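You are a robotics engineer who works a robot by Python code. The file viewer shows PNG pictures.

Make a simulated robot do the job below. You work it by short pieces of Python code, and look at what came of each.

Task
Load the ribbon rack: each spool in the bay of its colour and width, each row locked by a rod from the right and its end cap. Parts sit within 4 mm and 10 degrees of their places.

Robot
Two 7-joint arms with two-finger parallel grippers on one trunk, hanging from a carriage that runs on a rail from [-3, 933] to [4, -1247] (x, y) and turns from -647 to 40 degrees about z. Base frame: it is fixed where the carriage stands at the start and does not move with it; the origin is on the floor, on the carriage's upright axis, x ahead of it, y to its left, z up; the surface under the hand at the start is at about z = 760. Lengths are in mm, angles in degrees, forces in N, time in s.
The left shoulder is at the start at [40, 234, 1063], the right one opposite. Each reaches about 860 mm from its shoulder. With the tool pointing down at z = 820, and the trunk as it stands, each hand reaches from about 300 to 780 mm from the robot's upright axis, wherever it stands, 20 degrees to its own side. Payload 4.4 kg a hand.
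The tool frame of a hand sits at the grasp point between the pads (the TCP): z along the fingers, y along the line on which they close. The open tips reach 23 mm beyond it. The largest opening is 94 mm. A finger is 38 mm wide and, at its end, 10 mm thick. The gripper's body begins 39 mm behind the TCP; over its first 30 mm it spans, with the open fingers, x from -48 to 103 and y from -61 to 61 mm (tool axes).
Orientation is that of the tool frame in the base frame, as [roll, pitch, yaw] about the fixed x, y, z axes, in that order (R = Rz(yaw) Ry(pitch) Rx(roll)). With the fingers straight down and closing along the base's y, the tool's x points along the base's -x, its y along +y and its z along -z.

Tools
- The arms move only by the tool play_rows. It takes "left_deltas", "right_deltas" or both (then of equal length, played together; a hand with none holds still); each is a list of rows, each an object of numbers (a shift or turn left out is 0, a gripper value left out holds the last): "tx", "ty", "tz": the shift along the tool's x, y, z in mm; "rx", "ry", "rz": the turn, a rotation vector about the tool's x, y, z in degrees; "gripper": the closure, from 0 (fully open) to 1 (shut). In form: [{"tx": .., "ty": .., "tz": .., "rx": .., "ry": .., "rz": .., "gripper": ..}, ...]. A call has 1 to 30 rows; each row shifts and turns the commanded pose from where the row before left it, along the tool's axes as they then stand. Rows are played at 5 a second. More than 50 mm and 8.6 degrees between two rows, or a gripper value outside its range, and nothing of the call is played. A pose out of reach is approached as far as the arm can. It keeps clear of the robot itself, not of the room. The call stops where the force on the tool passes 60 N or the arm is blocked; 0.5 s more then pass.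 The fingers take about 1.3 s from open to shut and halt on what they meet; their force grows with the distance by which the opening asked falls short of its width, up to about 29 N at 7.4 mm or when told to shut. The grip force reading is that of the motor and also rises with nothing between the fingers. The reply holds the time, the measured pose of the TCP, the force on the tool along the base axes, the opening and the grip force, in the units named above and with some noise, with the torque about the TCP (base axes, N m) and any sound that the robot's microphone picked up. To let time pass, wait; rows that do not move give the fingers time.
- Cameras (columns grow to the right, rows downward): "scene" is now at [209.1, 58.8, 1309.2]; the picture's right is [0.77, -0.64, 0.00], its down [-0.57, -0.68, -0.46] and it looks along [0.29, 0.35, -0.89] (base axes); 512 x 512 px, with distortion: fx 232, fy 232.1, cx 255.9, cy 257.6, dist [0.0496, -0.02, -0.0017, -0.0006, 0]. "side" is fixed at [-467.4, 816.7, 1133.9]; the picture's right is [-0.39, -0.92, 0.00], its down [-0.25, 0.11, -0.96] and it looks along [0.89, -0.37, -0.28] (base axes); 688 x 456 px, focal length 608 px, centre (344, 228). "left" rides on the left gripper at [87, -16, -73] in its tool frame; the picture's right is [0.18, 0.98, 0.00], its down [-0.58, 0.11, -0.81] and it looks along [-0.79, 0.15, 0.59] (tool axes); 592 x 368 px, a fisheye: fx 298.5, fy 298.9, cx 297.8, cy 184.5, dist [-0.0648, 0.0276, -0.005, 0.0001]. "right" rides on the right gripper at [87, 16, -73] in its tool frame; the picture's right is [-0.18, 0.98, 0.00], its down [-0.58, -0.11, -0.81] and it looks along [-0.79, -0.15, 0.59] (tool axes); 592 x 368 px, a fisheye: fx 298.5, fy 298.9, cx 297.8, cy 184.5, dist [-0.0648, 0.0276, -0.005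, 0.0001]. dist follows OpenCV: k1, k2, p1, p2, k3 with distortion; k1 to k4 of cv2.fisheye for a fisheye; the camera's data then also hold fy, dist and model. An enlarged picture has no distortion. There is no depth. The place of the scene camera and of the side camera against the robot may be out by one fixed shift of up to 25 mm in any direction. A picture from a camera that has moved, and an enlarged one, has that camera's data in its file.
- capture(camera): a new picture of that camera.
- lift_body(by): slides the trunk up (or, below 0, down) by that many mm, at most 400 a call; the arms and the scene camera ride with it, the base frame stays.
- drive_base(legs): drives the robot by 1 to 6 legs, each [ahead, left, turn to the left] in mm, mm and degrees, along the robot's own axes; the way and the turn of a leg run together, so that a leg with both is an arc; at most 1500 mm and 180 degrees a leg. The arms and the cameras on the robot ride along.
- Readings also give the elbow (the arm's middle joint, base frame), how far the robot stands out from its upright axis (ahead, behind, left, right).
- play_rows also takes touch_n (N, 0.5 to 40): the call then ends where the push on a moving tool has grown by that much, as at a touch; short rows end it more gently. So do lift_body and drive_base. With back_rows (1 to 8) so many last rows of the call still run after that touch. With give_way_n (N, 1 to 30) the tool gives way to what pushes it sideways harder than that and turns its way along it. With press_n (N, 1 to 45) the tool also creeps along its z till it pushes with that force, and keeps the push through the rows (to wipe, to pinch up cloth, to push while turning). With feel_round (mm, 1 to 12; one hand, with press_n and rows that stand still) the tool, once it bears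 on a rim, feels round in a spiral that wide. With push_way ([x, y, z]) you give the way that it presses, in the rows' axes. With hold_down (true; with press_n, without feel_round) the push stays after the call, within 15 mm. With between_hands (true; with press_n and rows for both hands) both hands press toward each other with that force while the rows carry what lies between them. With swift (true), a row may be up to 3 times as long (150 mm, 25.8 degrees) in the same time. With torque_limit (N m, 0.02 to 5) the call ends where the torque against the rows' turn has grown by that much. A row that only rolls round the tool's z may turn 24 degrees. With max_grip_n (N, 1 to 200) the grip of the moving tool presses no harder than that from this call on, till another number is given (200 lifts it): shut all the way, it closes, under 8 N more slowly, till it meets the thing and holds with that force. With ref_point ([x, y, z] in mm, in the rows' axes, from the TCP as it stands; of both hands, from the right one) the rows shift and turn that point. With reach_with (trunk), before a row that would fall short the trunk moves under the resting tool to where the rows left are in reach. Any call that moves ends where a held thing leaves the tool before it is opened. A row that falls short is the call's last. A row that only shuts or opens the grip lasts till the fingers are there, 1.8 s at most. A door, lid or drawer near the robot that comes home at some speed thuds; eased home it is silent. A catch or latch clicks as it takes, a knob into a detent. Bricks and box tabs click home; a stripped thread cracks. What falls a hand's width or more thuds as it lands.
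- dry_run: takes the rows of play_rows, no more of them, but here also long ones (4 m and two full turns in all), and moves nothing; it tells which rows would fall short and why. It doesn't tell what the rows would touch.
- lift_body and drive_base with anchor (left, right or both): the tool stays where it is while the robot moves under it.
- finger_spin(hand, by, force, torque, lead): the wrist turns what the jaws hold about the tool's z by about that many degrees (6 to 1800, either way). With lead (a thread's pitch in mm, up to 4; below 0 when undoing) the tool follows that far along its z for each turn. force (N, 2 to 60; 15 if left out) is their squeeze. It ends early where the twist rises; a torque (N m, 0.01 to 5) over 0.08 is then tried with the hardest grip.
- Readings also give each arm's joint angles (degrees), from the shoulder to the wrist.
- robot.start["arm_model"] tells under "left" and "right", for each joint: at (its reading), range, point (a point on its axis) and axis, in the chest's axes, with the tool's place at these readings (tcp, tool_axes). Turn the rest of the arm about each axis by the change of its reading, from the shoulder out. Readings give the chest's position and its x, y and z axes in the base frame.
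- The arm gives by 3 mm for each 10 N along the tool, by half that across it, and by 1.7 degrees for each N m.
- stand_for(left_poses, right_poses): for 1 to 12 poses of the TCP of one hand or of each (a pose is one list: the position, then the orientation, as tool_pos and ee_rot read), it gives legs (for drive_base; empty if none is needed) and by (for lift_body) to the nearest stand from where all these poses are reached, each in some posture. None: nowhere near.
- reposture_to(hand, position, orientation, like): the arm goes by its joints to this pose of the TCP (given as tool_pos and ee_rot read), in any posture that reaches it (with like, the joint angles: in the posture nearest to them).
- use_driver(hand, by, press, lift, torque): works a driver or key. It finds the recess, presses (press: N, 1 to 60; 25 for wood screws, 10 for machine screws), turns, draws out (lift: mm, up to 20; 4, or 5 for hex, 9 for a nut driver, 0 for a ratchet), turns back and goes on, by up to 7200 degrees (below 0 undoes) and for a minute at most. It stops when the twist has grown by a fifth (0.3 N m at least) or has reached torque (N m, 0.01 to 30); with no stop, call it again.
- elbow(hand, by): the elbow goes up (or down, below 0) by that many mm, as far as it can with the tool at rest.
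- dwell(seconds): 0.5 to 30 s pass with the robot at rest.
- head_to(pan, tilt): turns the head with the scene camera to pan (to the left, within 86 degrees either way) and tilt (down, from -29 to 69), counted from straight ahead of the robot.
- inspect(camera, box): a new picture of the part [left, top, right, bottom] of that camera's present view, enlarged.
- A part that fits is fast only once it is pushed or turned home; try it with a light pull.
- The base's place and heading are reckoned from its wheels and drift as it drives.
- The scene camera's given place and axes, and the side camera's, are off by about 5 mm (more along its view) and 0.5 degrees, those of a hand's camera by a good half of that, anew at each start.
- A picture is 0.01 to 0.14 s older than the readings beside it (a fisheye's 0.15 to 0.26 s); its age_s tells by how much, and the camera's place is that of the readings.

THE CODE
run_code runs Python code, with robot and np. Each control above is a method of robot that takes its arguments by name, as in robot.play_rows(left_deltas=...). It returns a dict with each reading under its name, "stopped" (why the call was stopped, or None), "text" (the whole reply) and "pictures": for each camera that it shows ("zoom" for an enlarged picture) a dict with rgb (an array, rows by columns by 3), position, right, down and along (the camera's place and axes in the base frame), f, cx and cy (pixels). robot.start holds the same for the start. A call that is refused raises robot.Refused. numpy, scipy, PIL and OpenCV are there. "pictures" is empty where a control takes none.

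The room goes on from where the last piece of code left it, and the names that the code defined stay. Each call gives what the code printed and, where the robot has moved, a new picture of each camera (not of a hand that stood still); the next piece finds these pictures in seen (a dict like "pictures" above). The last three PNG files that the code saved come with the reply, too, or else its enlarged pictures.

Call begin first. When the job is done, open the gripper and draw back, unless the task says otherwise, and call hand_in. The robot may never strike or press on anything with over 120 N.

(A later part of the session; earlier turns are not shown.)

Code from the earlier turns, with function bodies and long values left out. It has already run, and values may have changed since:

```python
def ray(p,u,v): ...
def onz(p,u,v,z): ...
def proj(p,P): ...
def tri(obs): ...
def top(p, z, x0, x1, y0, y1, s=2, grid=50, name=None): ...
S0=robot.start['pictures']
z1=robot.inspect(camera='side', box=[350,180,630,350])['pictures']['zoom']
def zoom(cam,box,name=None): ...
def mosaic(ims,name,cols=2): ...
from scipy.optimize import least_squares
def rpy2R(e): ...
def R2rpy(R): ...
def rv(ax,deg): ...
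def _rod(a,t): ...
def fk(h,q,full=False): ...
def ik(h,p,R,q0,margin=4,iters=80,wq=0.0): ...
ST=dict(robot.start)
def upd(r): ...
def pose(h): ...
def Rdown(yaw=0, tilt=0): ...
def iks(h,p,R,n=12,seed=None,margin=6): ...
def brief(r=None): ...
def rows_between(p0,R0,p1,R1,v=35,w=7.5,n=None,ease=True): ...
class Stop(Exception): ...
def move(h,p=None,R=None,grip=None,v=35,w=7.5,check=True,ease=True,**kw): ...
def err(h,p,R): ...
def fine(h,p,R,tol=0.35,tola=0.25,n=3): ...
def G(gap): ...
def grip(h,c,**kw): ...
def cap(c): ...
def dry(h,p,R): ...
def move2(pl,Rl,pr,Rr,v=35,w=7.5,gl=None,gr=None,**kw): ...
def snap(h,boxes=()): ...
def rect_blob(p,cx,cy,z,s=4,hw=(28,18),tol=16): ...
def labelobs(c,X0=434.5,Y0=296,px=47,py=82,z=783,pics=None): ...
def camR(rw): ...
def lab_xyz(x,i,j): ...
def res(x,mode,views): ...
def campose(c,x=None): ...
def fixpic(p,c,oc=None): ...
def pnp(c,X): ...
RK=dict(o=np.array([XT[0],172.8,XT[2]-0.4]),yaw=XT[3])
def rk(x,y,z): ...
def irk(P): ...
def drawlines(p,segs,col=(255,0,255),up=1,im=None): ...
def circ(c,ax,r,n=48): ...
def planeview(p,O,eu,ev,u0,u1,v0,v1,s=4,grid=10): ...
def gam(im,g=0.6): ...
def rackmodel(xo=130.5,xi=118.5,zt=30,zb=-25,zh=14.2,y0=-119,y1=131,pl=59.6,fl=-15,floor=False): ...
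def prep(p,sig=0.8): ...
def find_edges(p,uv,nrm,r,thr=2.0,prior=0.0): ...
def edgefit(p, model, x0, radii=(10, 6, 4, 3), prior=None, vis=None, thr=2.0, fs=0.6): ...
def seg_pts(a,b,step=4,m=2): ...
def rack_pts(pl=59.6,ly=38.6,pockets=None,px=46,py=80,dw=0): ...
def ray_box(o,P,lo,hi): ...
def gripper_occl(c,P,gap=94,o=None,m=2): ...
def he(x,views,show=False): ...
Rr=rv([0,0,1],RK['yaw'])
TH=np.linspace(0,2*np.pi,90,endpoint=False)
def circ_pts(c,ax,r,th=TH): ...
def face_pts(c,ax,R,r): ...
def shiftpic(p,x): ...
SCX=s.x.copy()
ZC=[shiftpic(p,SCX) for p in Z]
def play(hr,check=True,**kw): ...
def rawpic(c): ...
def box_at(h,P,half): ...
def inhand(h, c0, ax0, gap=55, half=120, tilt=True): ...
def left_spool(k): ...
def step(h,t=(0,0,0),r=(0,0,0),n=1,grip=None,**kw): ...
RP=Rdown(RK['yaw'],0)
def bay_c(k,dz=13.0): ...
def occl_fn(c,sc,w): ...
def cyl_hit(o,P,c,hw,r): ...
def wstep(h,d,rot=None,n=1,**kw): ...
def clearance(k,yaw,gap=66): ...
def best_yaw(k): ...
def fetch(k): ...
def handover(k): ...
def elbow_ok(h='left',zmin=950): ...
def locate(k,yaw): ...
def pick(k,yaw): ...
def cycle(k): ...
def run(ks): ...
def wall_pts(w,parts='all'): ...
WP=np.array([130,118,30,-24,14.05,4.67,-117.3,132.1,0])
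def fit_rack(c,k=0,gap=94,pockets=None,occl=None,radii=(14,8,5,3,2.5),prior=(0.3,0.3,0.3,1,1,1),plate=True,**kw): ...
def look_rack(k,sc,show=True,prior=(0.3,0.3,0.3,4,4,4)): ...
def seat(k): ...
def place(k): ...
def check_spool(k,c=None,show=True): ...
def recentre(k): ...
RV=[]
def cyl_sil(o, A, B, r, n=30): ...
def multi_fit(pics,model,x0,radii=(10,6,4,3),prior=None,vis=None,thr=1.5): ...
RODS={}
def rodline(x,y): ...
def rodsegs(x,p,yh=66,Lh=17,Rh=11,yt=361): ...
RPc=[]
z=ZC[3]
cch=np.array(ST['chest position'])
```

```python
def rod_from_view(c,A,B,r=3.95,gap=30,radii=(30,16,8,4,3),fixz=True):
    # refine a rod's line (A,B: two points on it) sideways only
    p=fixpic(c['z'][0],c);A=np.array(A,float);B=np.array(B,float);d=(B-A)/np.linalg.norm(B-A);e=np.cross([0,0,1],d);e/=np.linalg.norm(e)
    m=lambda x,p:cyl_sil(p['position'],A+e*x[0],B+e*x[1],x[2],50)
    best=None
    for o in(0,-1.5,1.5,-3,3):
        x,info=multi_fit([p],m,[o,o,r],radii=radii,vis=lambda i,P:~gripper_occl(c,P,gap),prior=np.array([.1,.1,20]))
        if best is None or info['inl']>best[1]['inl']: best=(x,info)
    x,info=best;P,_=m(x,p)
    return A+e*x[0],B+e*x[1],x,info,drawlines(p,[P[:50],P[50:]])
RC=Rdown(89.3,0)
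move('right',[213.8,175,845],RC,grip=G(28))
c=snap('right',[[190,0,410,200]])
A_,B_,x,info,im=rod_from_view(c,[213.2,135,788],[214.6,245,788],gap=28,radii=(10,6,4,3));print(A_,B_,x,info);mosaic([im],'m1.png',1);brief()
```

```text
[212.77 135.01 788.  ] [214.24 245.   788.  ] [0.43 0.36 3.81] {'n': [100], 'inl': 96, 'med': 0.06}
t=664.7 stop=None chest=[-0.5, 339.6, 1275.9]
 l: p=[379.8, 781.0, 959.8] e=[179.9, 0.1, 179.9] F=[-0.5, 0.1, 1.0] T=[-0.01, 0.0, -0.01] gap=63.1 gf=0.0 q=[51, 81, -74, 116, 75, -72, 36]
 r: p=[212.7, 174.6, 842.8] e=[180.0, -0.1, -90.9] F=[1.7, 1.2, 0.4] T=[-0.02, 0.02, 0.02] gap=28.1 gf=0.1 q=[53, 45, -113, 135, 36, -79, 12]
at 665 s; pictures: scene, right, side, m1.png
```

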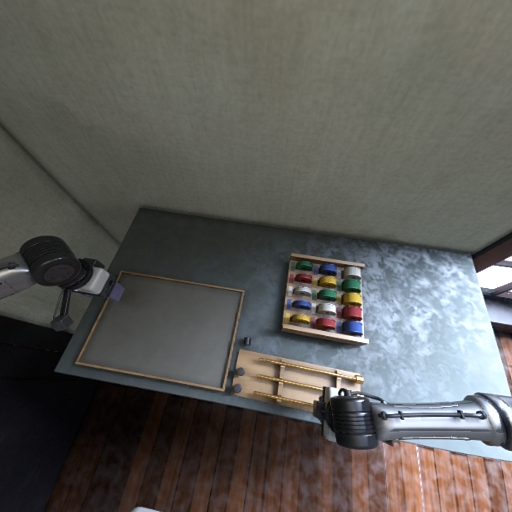

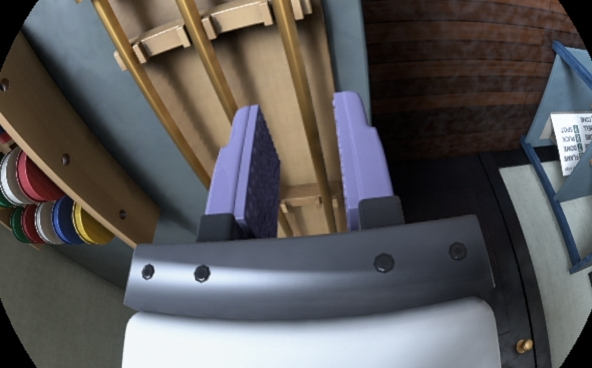

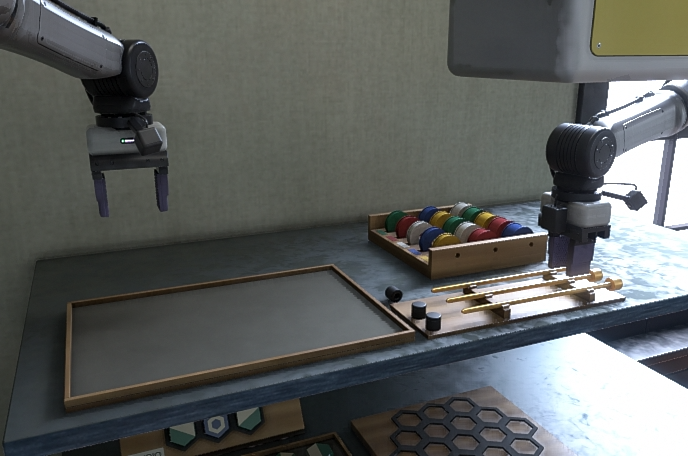

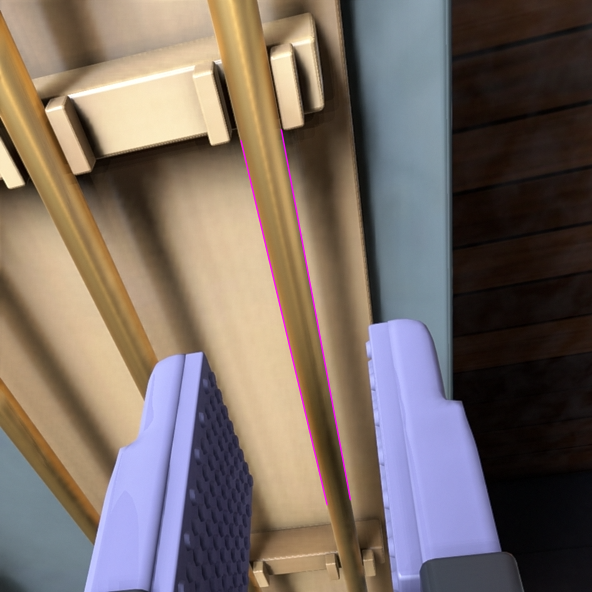

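```python
def ft(h,sec=4):
    F=[];T=[]
    for i in range(int(sec/0.5)):
        r=upd(robot.dwell(seconds=0.5));F.append(r[h+'_force']);T.append(r[h+'_ft_torque'])
    return np.mean(F,0),np.mean(T,0)
F0,T0=ft('right');print(F0,T0*100)
wstep('right',[0.3,0,803-844],n=3,touch_n=5)
grip('right',1.0);brief()
wstep('right',[0,0,25],n=3);wstep('right',[0,0,30],n=2)
F1,T1=ft('right');print(F1-F0,(T1-T0)*100);brief()
print(robot.dwell(seconds=1)['text'])
```

```text
[ 0.05 -0.19 -0.22] [0.75 0.12 0.88]
t=672.0 stop=None chest=[0.2, 339.5, 1276.2]
 l: p=[379.8, 781.1, 959.8] e=[179.9, 0.1, 179.9] F=[0.2, 0.3, -0.4] T=[0.01, 0.0, -0.03] gap=63.1 gf=0.1 q=[51, 81, -74, 116, 75, -72, 36]
 r: p=[214.1, 172.8, 804.0] e=[180.0, -0.1, -90.9] F=[0.5, 0.7, -0.8] T=[-0.03, -0.02, -0.02] gap=7.1 gf=28.0 q=[50, 43, -114, 128, 33, -74, 12]
[-0.05  0.39 -0.16] [-1.38  0.37 -1.  ]
t=677.8 stop=None chest=[0.2, 339.5, 1276.2]
 l: p=[379.8, 781.0, 959.8] e=[179.9, 0.1, 179.9] F=[-0.3, 0.4, -0.3] T=[-0.02, 0.02, -0.01] gap=63.1 gf=0.1 q=[51, 81, -74, 116, 75, -72, 36]
 r: p=[214.9, 175.0, 857.8] e=[180.0, -0.1, -90.9] F=[-0.8, 0.4, -0.8] T=[-0.01, 0.02, 0.02] gap=7.1 gf=29.5 q=[54, 45, -112, 137, 37, -80, 13]
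time_s: 678.8
left_tool_pos: [379.8, 781.0, 959.8]
left_ee_rot: [179.9, 0.1, 179.9]
left_force: [0.3, -0.1, 0.4]
left_mean force: [0.18, -0.17, 0.01]
left_ft_torque: [0.0, 0.03, 0.0]
left_finger_gap: 63.1
left_gripper_force: 0.0
left_joint angles: [51.3, 81.2, -74.0, 115.9, 74.6, -72.4, 36.3]
left_elbow: [113.6, 937.1, 1229.0]
right_tool_pos: [214.9, 175.0, 857.8]
right_ee_rot: [180.0, -0.1, -90.9]
right_force: [-0.3, 0.4, 0.1]
right_mean force: [-0.05, 0.04, -0.42]
right_ft_torque: [0.0, 0.01, -0.01]
right_finger_gap: 7.1
right_gripper_force: 28.9
right_joint angles: [54.0, 44.9, -112.0, 136.8, 37.1, -80.5, 12.7]
right_elbow: [263.9, -137.7, 1101.3]
trunk travel left (down, up): [-413.0, 357.0]
robot x, y, heading: [0.4, 344.2, -0.1]
stands out: [434.0, 94.0, 671.0, 554.0]
chest position: [0.2, 339.5, 1276.2]
chest axes: [[1.0, -0.0028, 0.0], [0.0028, 1.0, 0.0], [0.0, 0.0, 1.0]]
head pan, tilt: [10.0, 62.0]
at 679 s; pictures: scene, right, side
```

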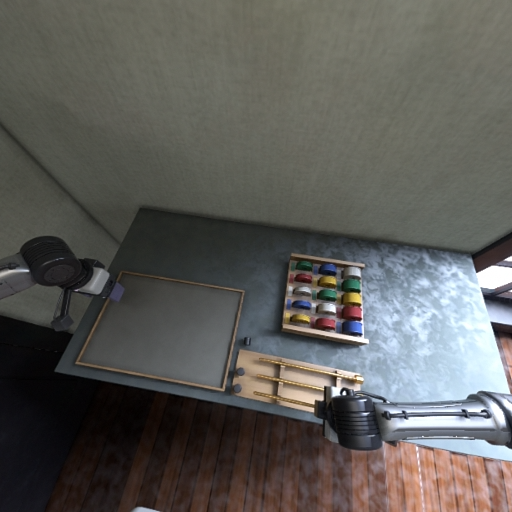

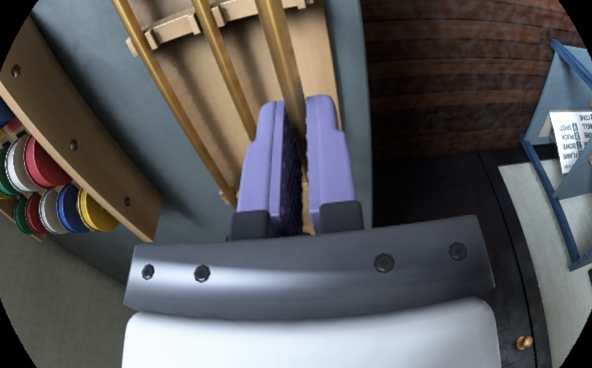

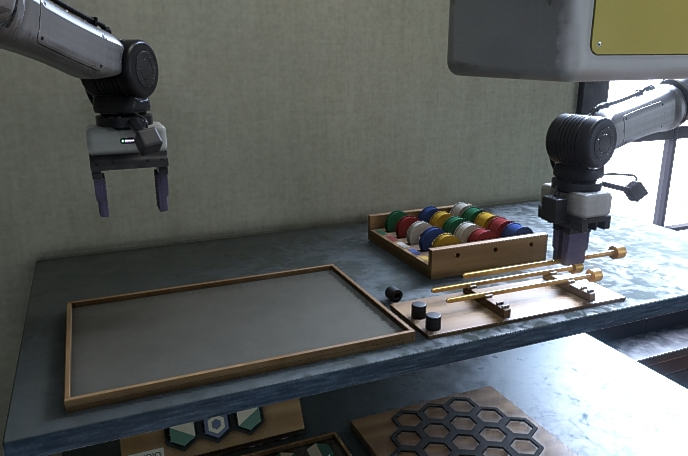

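```python
def park(y):
    p,R=pose('right')
    move('right',[p[0]+30,p[1]-40,885],R)
    move('right',[428,y,885],Rdown(0,0))
    move('right',[428,y,800],Rdown(0,0))
    r=wstep('right',[0,0,-18],n=6,touch_n=2,check=False);brief()
    grip('right',G(26));step('right',(0,0,-50),n=3)
park(-130)
```

```text
>> stopped in row 5 (right hand): the force on the tool changed by as much as was asked; the commanded pose now lies on the row's line, as far along as the tool got
t=686.1 stop=stopped in row 5 (right hand): the force on the tool changed by as much as was asked; the commanded pose now lies on the row's line, as far along as the tool got chest=[-0.8, 340.3, 1274.1]
 l: p=[379.9, 780.9, 959.8] e=[179.9, 0.1, 179.9] F=[0.4, 1.2, -0.3] T=[0.0, 0.01, 0.02] gap=63.1 gf=0.0 q=[51, 81, -74, 116, 75, -73, 36]
 r: p=[427.7, -129.3, 791.7] e=[179.9, 0.1, -180.0] F=[-0.3, -0.3, -0.9] T=[0.01, 0.03, 0.01] gap=7.1 gf=29.3 q=[57, 64, -100, 86, 76, -50, 28]
at 688 s; pictures: scene, right, side
```

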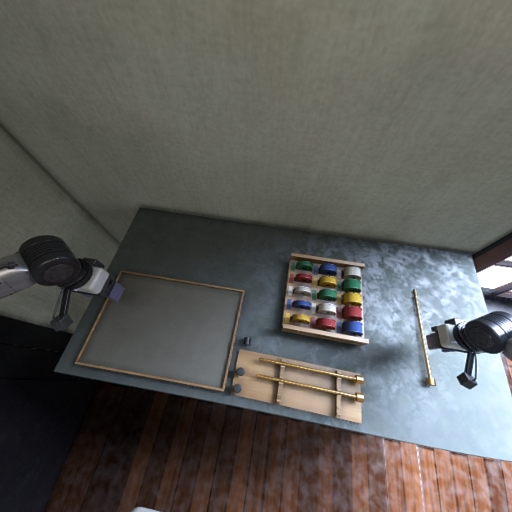

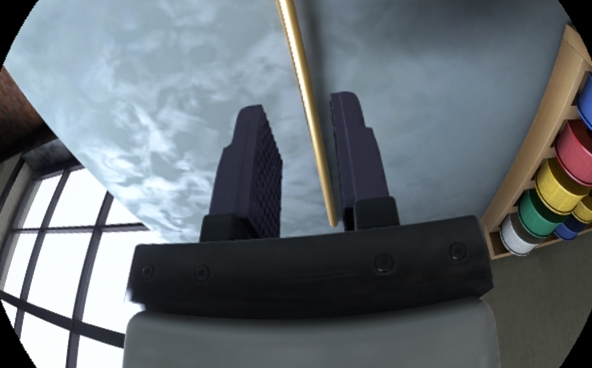

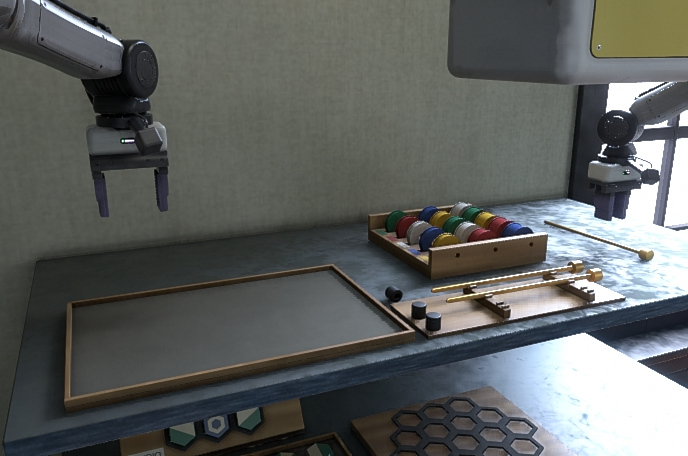

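```python
a=cap('scene')['rgb'].astype(int);upd(robot.dwell(seconds=4));b=cap('scene')['rgb'].astype(int)
print('changed px',(np.abs(a-b).max(-1)[280:400,400:445]>60).sum())
move('right',[330,60,885],Rdown(45,0))
move('right',[256,175,845],RC,grip=G(28))
c=snap('right',[[190,0,410,200]])
A_,B_,x,info,im=rod_from_view(c,[255.2,135,787],[256.4,245,787],gap=28,radii=(10,6,4,3));print(A_,B_,x,info);mosaic([im],'m1.png',1)
xr=A_[0]+(B_[0]-A_[0])*40/110;p=pose('right')[0];print(xr,p)
if abs(xr-p[0])<4 and info['inl']>70:
    wstep('right',[xr-p[0],0,802.5-p[2]],n=3,touch_n=5)
    grip('right',1.0);brief()
    wstep('right',[0,0,25],n=3);wstep('right',[0,0,30],n=2)
    park(-50)
```

```text
changed px 0
[256.11 134.99 787.  ] [256.9  244.99 787.  ] [-0.91 -0.5   2.79] {'n': [100], 'inl': 98, 'med': 0.31}
256.39815862534437 [257.1 176.  844.9]
t=699.5 stop=None chest=[-1.1, 339.7, 1273.1]
 l: p=[379.8, 781.0, 959.8] e=[179.9, 0.1, 179.9] F=[-0.8, -0.5, -0.3] T=[0.01, 0.03, -0.02] gap=63.1 gf=0.0 q=[52, 81, -74, 116, 75, -73, 36]
 r: p=[255.9, 175.9, 803.0] e=[179.5, 0.2, -90.9] F=[0.3, -0.4, 0.2] T=[-0.01, -0.01, -0.01] gap=7.0 gf=28.6 q=[55, 42, -114, 124, 39, -71, 8]
   >> stopped in row 6 (right hand): the force on the tool changed by as much as was asked; the commanded pose now lies on the row's line, as far along as the tool got
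t=708.6 stop=stopped in row 6 (right hand): the force on the tool changed by as much as was asked; the commanded pose now lies on the row's line, as far along as the tool got chest=[-1.2, 339.3, 1273.4]
 l: p=[379.9, 781.0, 959.8] e=[179.9, 0.1, 179.9] F=[-0.4, 0.4, 0.1] T=[-0.02, 0.03, -0.02] gap=63.1 gf=0.0 q=[51, 81, -74, 116, 75, -73, 36]
 r: p=[428.2, -49.9, 788.8] e=[179.9, 0.2, 179.9] F=[0.7, 0.8, -0.3] T=[-0.02, 0.01, 0.01] gap=7.0 gf=29.1 q=[57, 59, -100, 93, 68, -54, 43]
at 710 s; pictures: scene, right, side, m1.png
```

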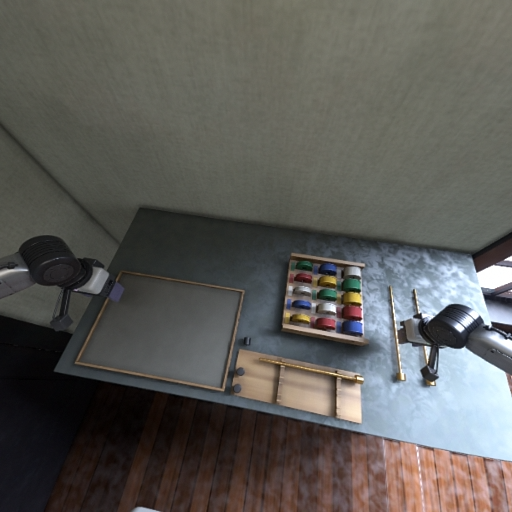

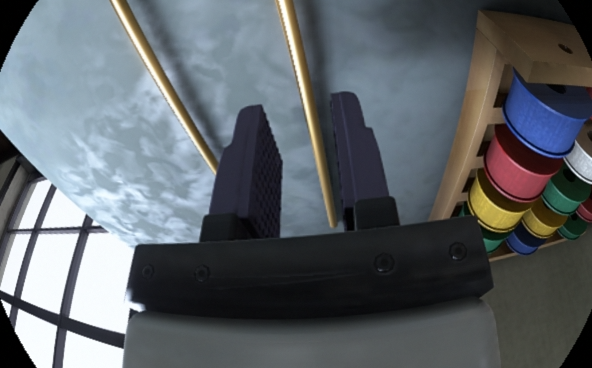

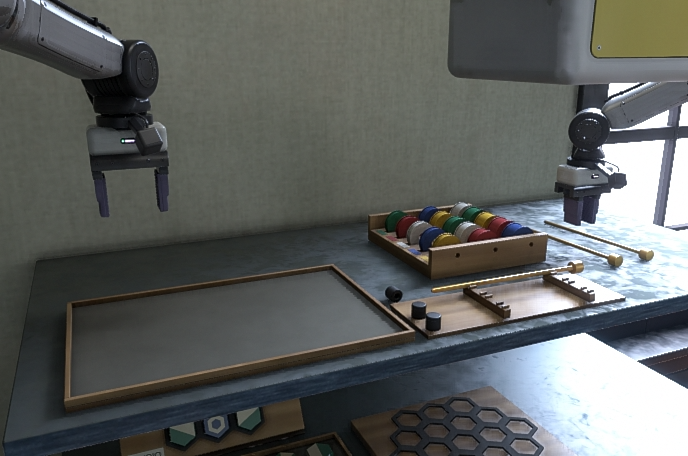

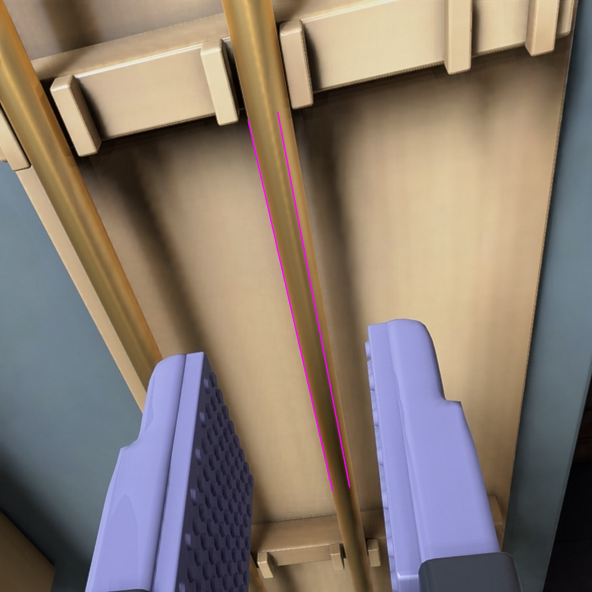

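```python
RH=11.0;LH=17.0;LS=276.0
def rod_model(E,d,o,Rh=RH,Lh=LH,shaft=(25,160),r=3.9):
    # E: centre of the head's end face, d: direction to the tip
    a=circ_pts(E,d,Rh,TH[::2]);b=cyl_sil(o,E+d*2,E+d*(Lh-2),Rh,10);c_=cyl_sil(o,E+d*shaft[0],E+d*shaft[1],r,35)
    f=circ_pts(E+d*Lh,d,Rh,TH[::2])
    return np.vstack([a[0],b[0],c_[0],f[0]]),np.vstack([a[1],b[1],c_[1],f[1]])
def dirv(yaw,pitch): 
    y,p=np.radians([yaw,pitch]);return np.array([np.cos(y)*np.cos(p),np.sin(y)*np.cos(p),np.sin(p)])
def head_fit(c,E0,yaw0,pitch0,gap,k=0,radii=(16,10,6,4,3),prior=(.1,.1,1,.3,10,1,1),starts=((0,0),(1.5,0),(-1.5,0),(0,1.5),(0,-1.5))):
    p=fixpic(c['z'][k],c);o=p['position']
    m=lambda x,p:rod_model(x[:3],dirv(x[3],x[4]),o,x[5],x[6])
    x0=np.r_[E0,yaw0,pitch0,RH,LH];P0,_=m(x0,p);d=dirv(yaw0,pitch0)
    def vis(i,P):
        v=~gripper_occl(c,P,gap);n=len(P);F=P[-45:];rad=F-F.mean(0);v[-45:]&=(rad*(o-F)).sum(1)>0.25*RH*np.linalg.norm(o-F,axis=1)
        t=np.linspace(0.5,0.97,60)[None,:,None];X=o+(P[65:-45]-o)[:,None,:]*t-np.array(E0);ax=X@d;rr=np.linalg.norm(X-ax[...,None]*d,axis=-1)
        v[65:-45]&=~((ax>-2)&(ax<LH+2)&(rr<RH+2)).any(1)
        return v
    best=None
    for s_ in starts:
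        x,info=multi_fit([p],m,x0+np.r_[s_,0,0,0,0,0],radii=radii,vis=vis,prior=np.array(prior))
        if best is None or info['inl']>best[1]['inl']: best=(x,info)
    x,info=best;P,_=m(x,p)
    im=drawlines(p,[P[:45],P[45:55],P[55:65],P[65:100],P[100:135],P[135:]])
    return x,info,im
move('right',[380,0,885],Rdown(45,0))
move('right',[297.3,55,850],Rdown(89.4,0),grip=G(40))
c=snap('right',[[200,0,400,200]])
x,info,im=head_fit(c,[297.4,66.5,787.3],89.4,0,40);print(x,info);mosaic([im],'m1.png',1);brief()
```

```text
[297.9   67.66 784.99  89.35  -0.    11.    16.7 ] {'n': [114], 'inl': 102, 'med': 0.23}
t=715.2 stop=None chest=[-1.8, 338.7, 1275.8]
 l: p=[379.8, 781.0, 959.8] e=[179.9, 0.1, 179.9] F=[-0.4, 0.8, 0.0] T=[-0.04, 0.02, -0.02] gap=63.1 gf=0.0 q=[51, 81, -74, 116, 75, -72, 36]
 r: p=[297.8, 53.8, 849.5] e=[179.9, 0.2, -90.6] F=[0.2, -1.4, -1.0] T=[0.0, 0.0, 0.02] gap=39.8 gf=0.2 q=[62, 63, -111, 126, 49, -64, -14]
at 715 s; pictures: scene, right, side, m1.png
```

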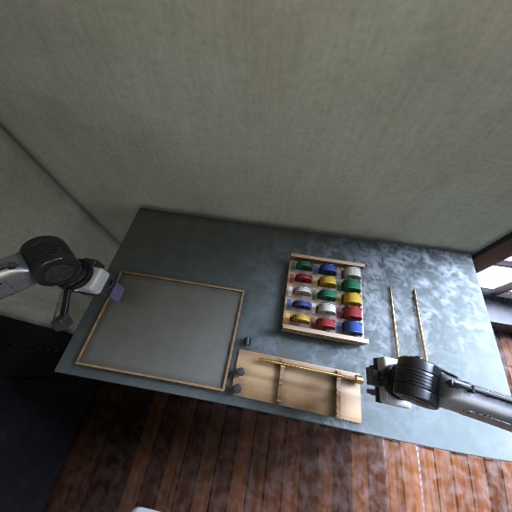

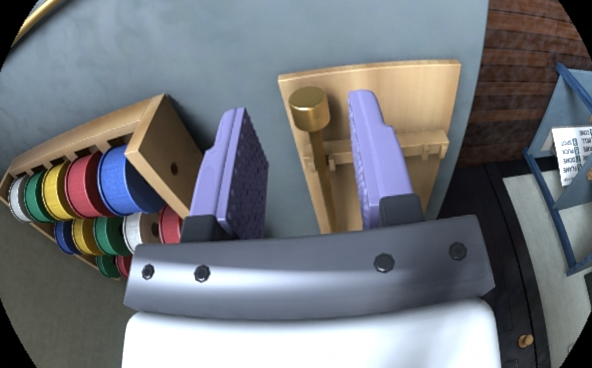

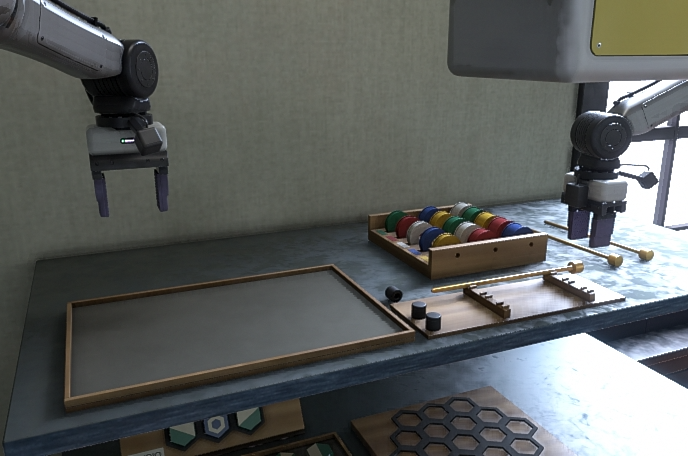

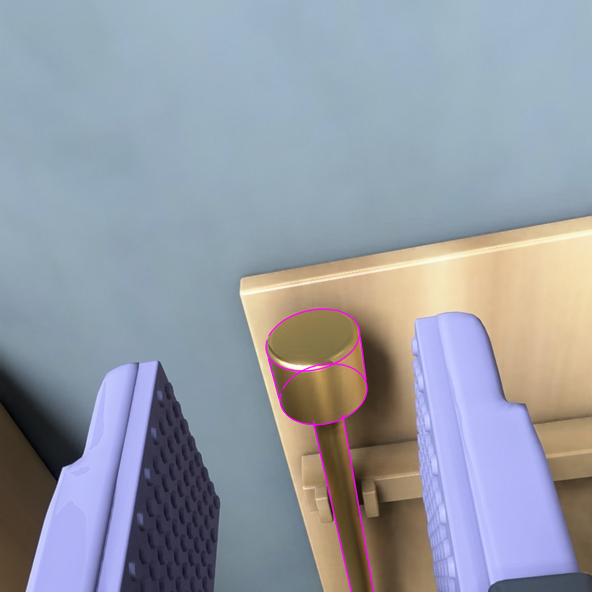

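```python
tg=np.array([297.8,64.2,801.3]);p=pose('right')[0]
wstep('right',[tg[0]-p[0],tg[1]-p[1],-22],n=2)
wstep('right',[0,0,tg[2]-p[2]+22],n=3,touch_n=5)
grip('right',1.0);brief()
s0=zoom('side',[415,235,605,320])
wstep('right',[0,0,15],n=4);s1=zoom('side',[415,235,605,320])
upd(robot.dwell(seconds=8));s2=zoom('side',[415,235,605,320])
mosaic([s0,s1,s2,zoom('right',[200,0,400,200])],'m1.png',2);brief()
```

```text
t=718.3 stop=None chest=[-1.8, 338.7, 1275.8]
 l: p=[379.8, 781.0, 959.8] e=[179.9, 0.1, 179.9] F=[1.2, 0.2, -0.4] T=[0.0, 0.0, 0.03] gap=63.1 gf=0.1 q=[51, 81, -74, 116, 75, -72, 36]
 r: p=[297.2, 64.3, 800.2] e=[179.9, 0.2, -90.6] F=[0.5, -0.6, -0.8] T=[0.02, 0.03, 0.03] gap=20.7 gf=28.7 q=[57, 58, -111, 120, 45, -60, -12]
t=727.4 stop=None chest=[-1.8, 338.7, 1275.8]
 l: p=[379.8, 781.0, 959.8] e=[179.9, 0.1, 179.9] F=[-0.1, 0.5, -0.7] T=[-0.02, -0.02, 0.01] gap=63.1 gf=0.1 q=[51, 81, -74, 116, 75, -72, 36]
 r: p=[297.0, 64.5, 816.2] e=[179.9, 0.1, -90.6] F=[0.5, -0.6, -0.2] T=[-0.05, -0.01, 0.01] gap=20.7 gf=28.8 q=[58, 59, -111, 122, 46, -62, -12]
at 727 s; pictures: scene, right, side, m1.png
```

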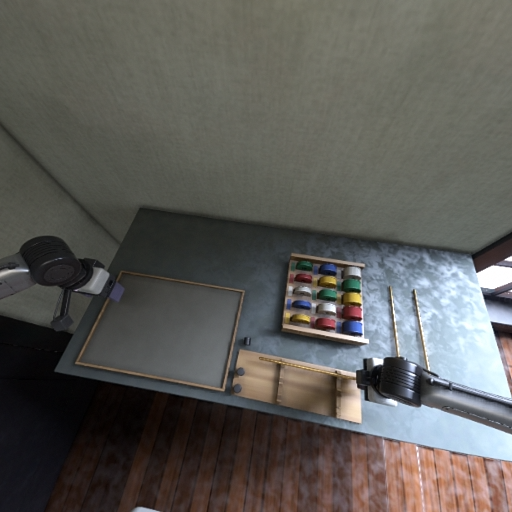

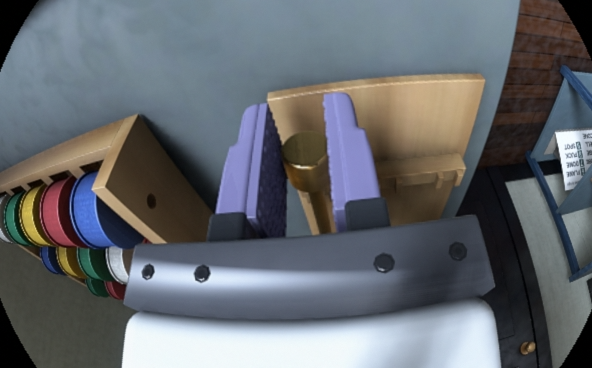

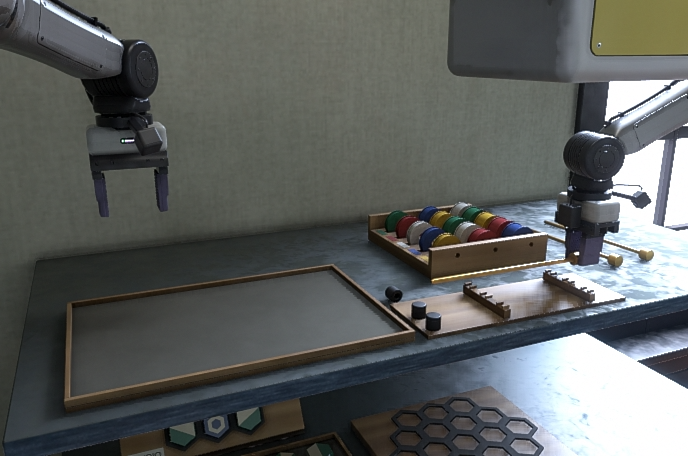

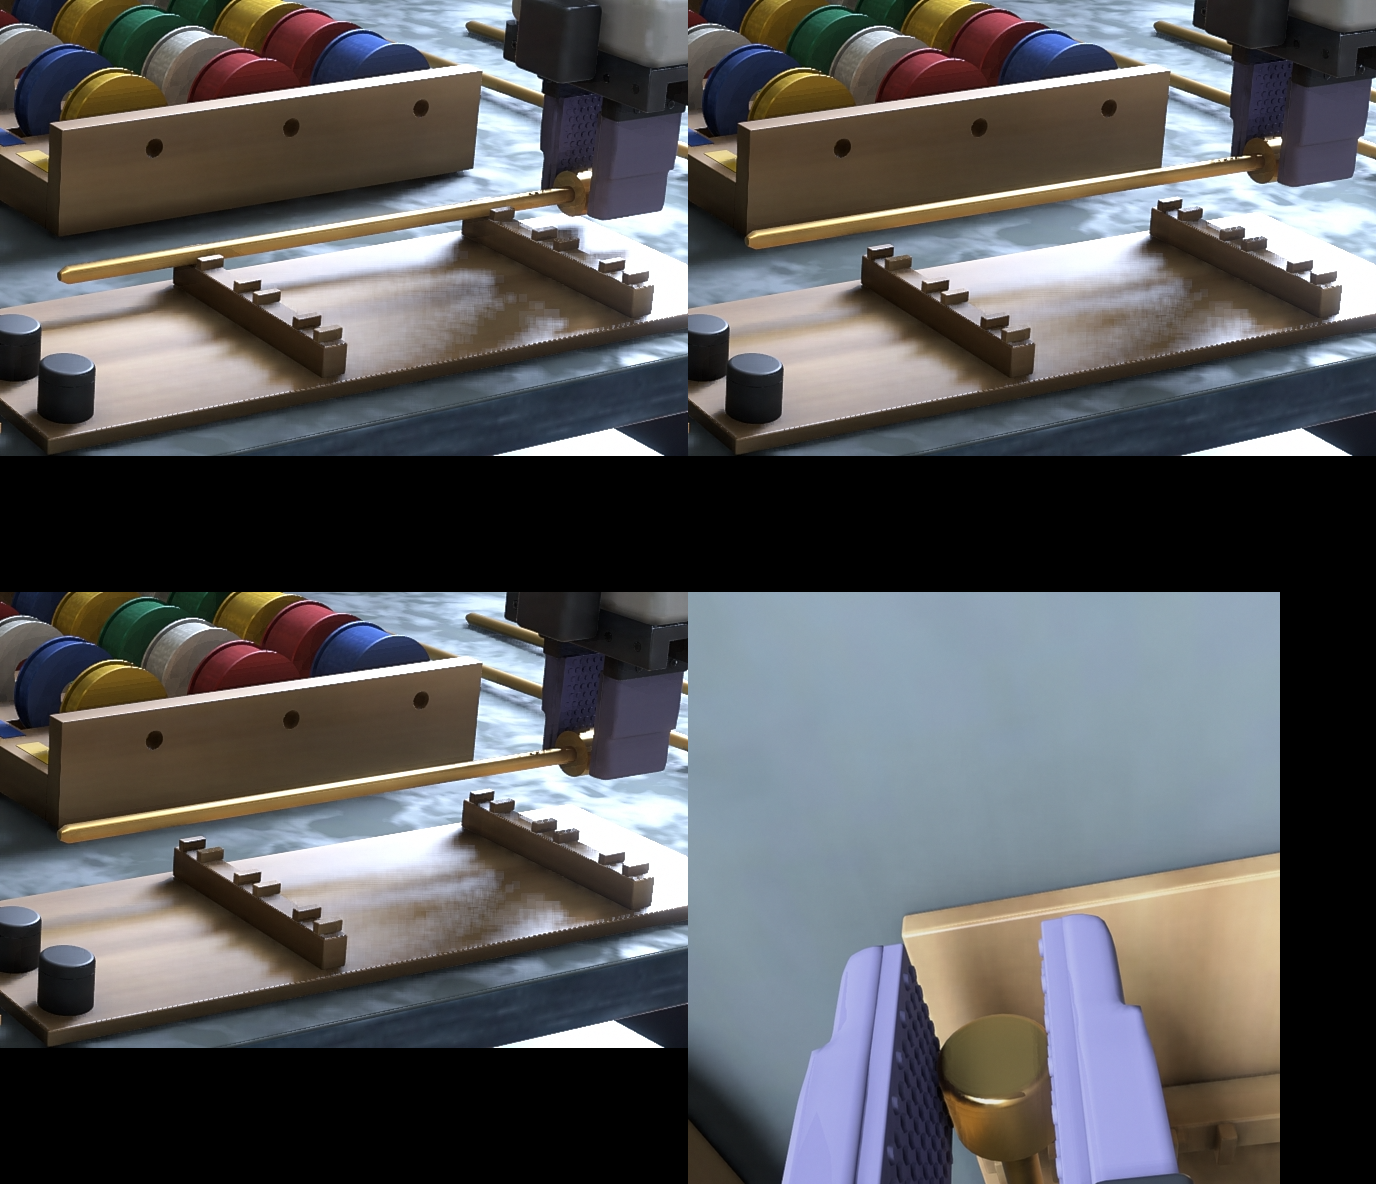

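```python
def hole(i,x=-130.): return rk(x,80*(1-i),14.05)
TIPT=np.array([-20.3-276,0,15.0])
pre=hole(0,-145)-RP@TIPT;print(pre)
print(dry('right',pre+[0,0,30],RP)['text'])
wstep('right',[0,0,32],n=3)
move('right',pre+[0,0,32],RP,v=25,w=5)
move('right',pre,RP,v=15)
print(dry('left',[372,310,880],Rdown(-60,0))['text'])
move('left',[400,480,920],Rdown(-40,0),grip=0)
move('left',[372,310,880],Rdown(-60,0));brief();print(ST['right_elbow'],ST['left_elbow'])
```

```text
[ 83.2  252.25 816.02]
every row is in reach
every row is in reach
t=738.8 stop=None chest=[-1.0, 340.6, 1274.2]
 l: p=[372.8, 308.7, 880.0] e=[179.9, -0.1, 120.3] F=[0.2, -0.2, 0.9] T=[-0.02, -0.05, 0.0] gap=94.1 gf=0.1 q=[55, 14, -90, 103, 55, -90, 30]
 r: p=[83.0, 249.8, 818.5] e=[179.8, 0.1, -179.9] F=[-0.4, 0.1, -0.8] T=[0.02, 0.06, 0.0] gap=20.7 gf=29.0 q=[19, 33, -100, 135, 13, -99, 101]
[135.4, -72.1, 956.7] [341.0, 631.7, 1062.9]
at 739 s; pictures: scene, right, left, side
```

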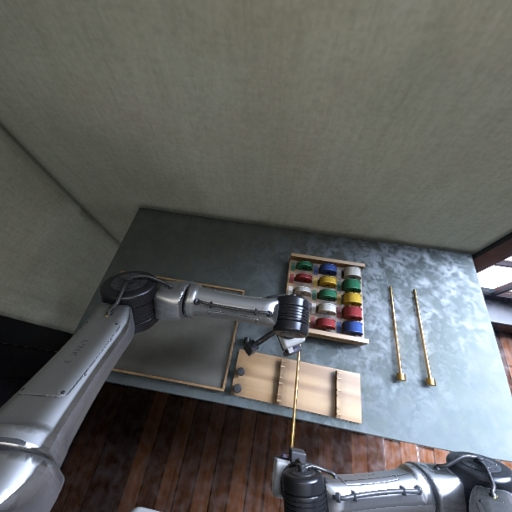

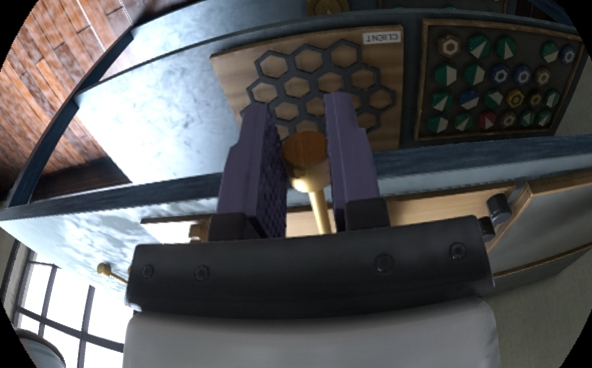

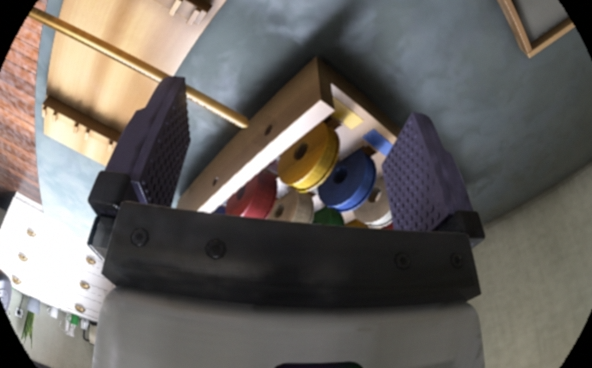

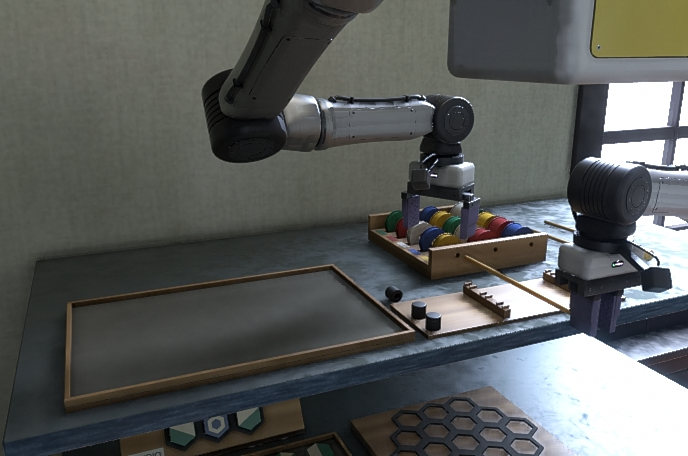

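```python
# side camera: fit on the start picture of the empty rack
kn=[((264.5,204.5),hole(0)),((357.5,190.5),hole(1)),((446,177),hole(2)),((104,119.5),hole(0,118)),((186,110),hole(1,118)),((264,101),hole(2,118)),
    ((199,191),rk(-130,132.1,30)),((486.5,153),rk(-130,-117.3,30)),((200,262.5),rk(-130,132.1,-24))]
s=least_squares(lambda x:np.r_[np.concatenate([proj(shiftpic(z1,x),P)-uv for uv,P in kn]),x[3:]*1.0,(x[:3]-SCX[:3])*0.05],np.r_[SCX[:3],0,0,0]);print(s.x,np.abs(s.fun[:18]).max());SDX=s.x.copy()
def wallfit_fixed(p,occl=None,radii=(6,4,3)):
    # small shift of a fixed camera so that the near wall matches
    Pw,Tw,tag=wall_pts(WP);P=RK['o']+Pw@Rr.T;T=Tw@Rr.T;v=np.isin(tag,['to','ho','ve','te'])
    x,info=edgefit(p,lambda x:(P+x,T),np.zeros(3),radii=radii,prior=np.array([1,1,1.]),vis=lambda P_,uv,x:v if occl is None else v&~occl(P_))
    q=dict(p);q['position']=p['position']-x;return q,x,info
def side_view(box):
    p=shiftpic(zoom('side',box),SDX);q,x,info=wallfit_fixed(p);return q,x,info
def left_view(P,half=95,plate=False):
    c=snap('left',[box_at('left',P,half)])
    x,info=fit_rack(c,gap=ST['left_finger_gap'],occl=occl_fn(c,[0,0,-500],1),radii=(12,8,5,3,2.5),prior=(0.5,0.5,0.5,10,10,10),pockets=[],plate=plate)
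    return fixpic(c['z'][0],c,c['oc']),c,x,info
sv,x,info=side_view([425,232,545,312]);print(x,info)
lv,lc,x,info=left_view(hole(0,-140));print(x,info)
def pred_rod():
    p,R=pose('right');return p+R@TIPT,p+R@np.array([-20.3,0,15])
tp,hd=pred_rod();print(tp-hole(0),hd-hole(0))
def rodsegs2(p,tp,hd):
    d=(tp-hd)/np.linalg.norm(tp-hd);P,_=cyl_sil(p['position'],hd,tp-d*4,3.9,2);return [P[:2],P[2:],circ(tp,d,2),circ(tp-4*d,d,3.9)]
mosaic([drawlines(dict(p,rgb=gam(p['rgb'],0.75)),rodsegs2(p,tp,hd)+[circ(hole(i),Rr[:,0],4.67) for i in range(3)],up=1.4) for p in(sv,lv)],'m1.png',2)
```

```text
[ 6.8   8.46  3.75 -0.09 -0.12  0.22] 2.2720479051946256
[ 2.84 -2.27 -1.41] {'n': 148, 'inl': 97, 'med': 0.68}
[ 1.09  0.41  0.15 -0.   -0.03  0.02] {'n': 84, 'inl': 81, 'med': 0.16}
[-15.18  -2.02   3.  ] [-291.18   -2.51    2.52]
at 739 s; pictures: scene, side, m1.png
```

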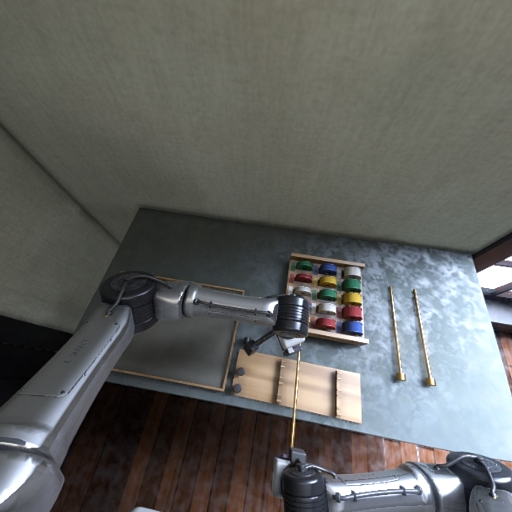

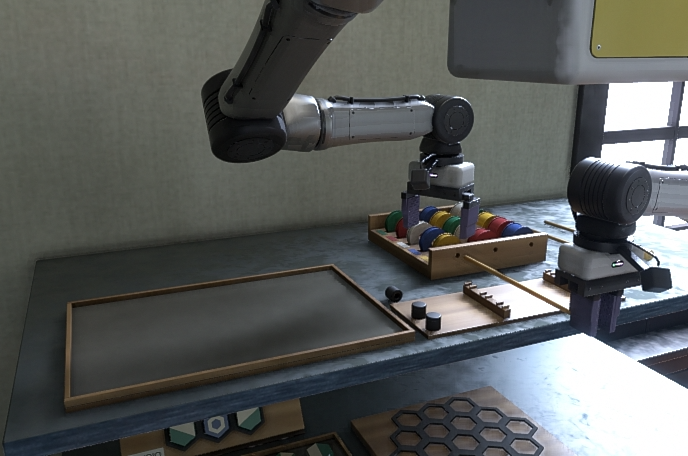

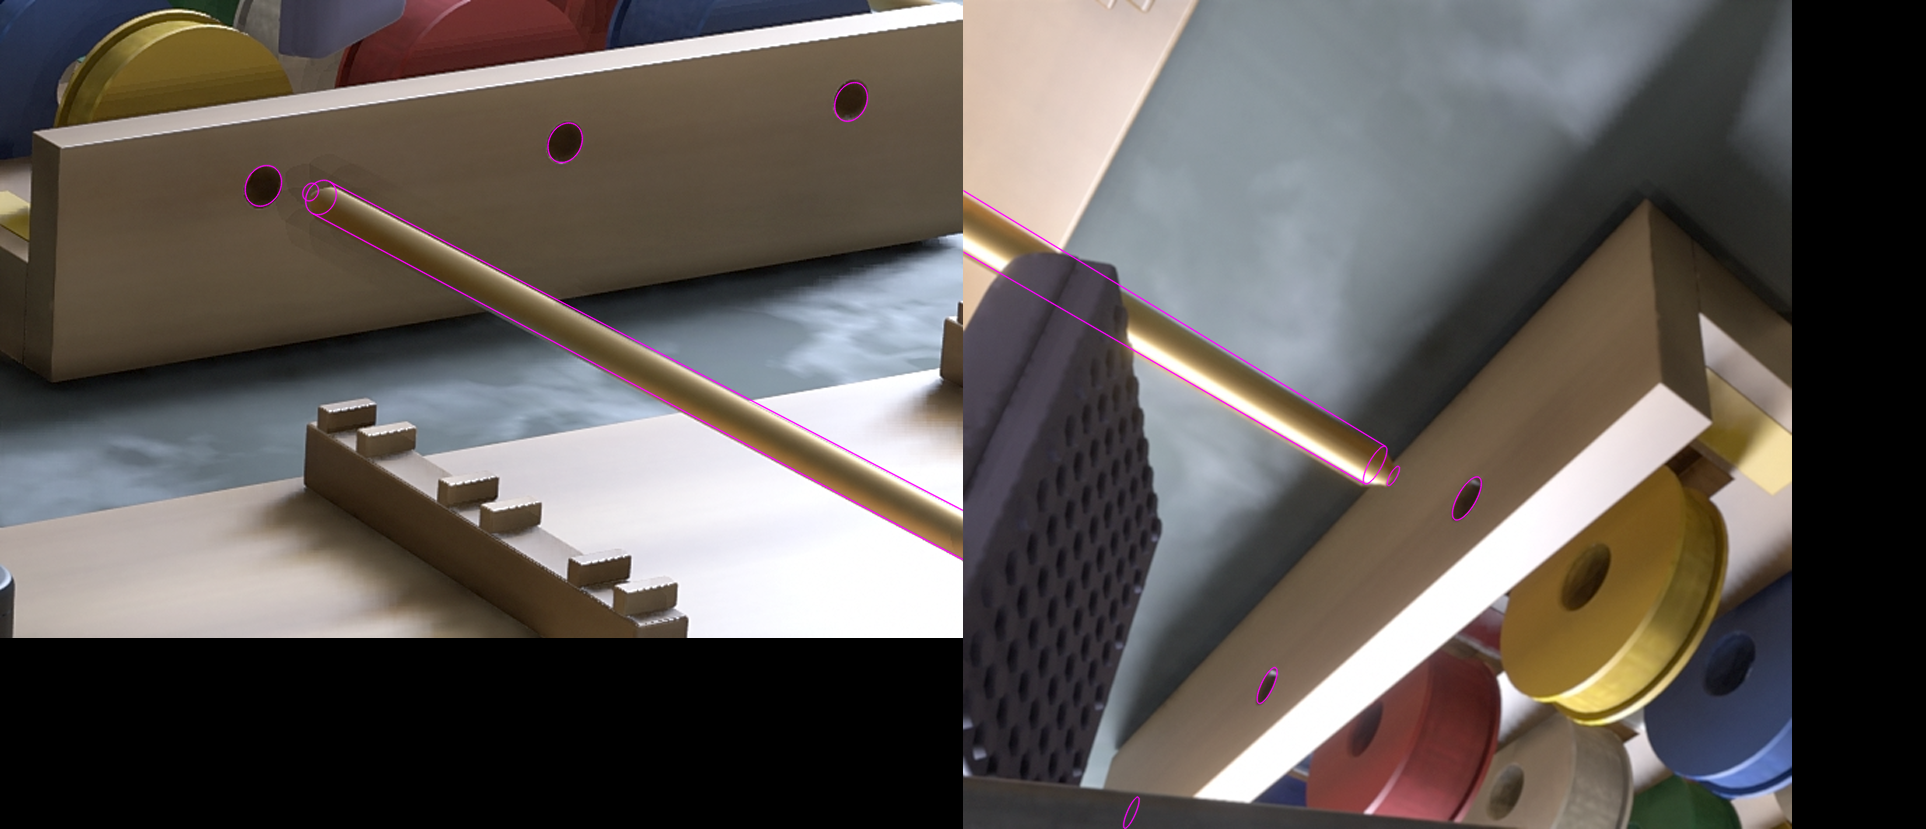

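```python
def rod_measure(i,xin=-145,span=(5,70),show=True):
    # tip offset (y,z) from the row's axis, from the left camera above and the side camera
    tp,hd=pred_rod();t0=irk(tp);h0=irk(hd);y0=80*(1-i)
    u,v=proj(shiftpic(S0['side'],SDX),hole(i,-175))
    sv,xs,infs=side_view([u-75,v-45,u+55,v+41])
    lv,lc,xl,infl=left_view(hole(i,-140))
    sl=np.degrees((t0-h0)[1:]/276)
    def line(x,a): return rk(t0[0]-a,y0+x[0]-np.radians(x[2])*a,14.05+x[1]-np.radians(x[3])*a)
    a0=max(span[0],t0[0]+134)
    def m(x,p): return cyl_sil(p['position'],line(x,a0+(110 if p is sv else span[1])),line(x,a0),x[4] if p is sv else x[5],50)
    best=None
    for d in[(0,0),(-1.5,0),(1.5,0),(0,-1.5),(0,1.5)]:
        x,info=multi_fit([sv,lv],m,[t0[1]-y0+d[0],t0[2]-14.05+d[1],sl[0],sl[1],3.9,3.9],radii=(9,6,4,3),prior=np.array([.05,.05,6,6,60,60]),vis=lambda k,P:np.ones(len(P),bool) if k==0 else ~gripper_occl(lc,P,94))
        if best is None or info['inl']>best[1]['inl']: best=(x,info)
    x,info=best
    print('rod: tip x',round(t0[0],1),'y,z off',x[:2],'yaw,pitch',x[2:4],'r',x[4:],'| pred',t0[1:]-[y0,14.05],sl,info,'fits',xl[:3],infl['inl'],infs['inl'])
    ims=[drawlines(dict(p,rgb=gam(p['rgb'],0.75)),rodsegs2(p,line(x,0),line(x,200))+[circ(hole(k),Rr[:,0],4.67) for k in range(3)],up=1.3) for p in(sv,lv)]
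    return x,ims
move('left',[385,252.5+16,885],Rdown(0,0))
x,ims=rod_measure(0);mosaic(ims,'m1.png',2)
```

```text
rod: tip x -145.2 y,z off [-3.04  1.66] yaw,pitch [-0.04 -0.11] r [4.   3.29] | pred [-1.82  3.  ] [0.07 0.1 ] {'n': [100, 46], 'inl': 143, 'med': 0.15} fits [ 0.55 -0.36  0.97] 88 86
at 742 s; pictures: scene, left, side, m1.png
```

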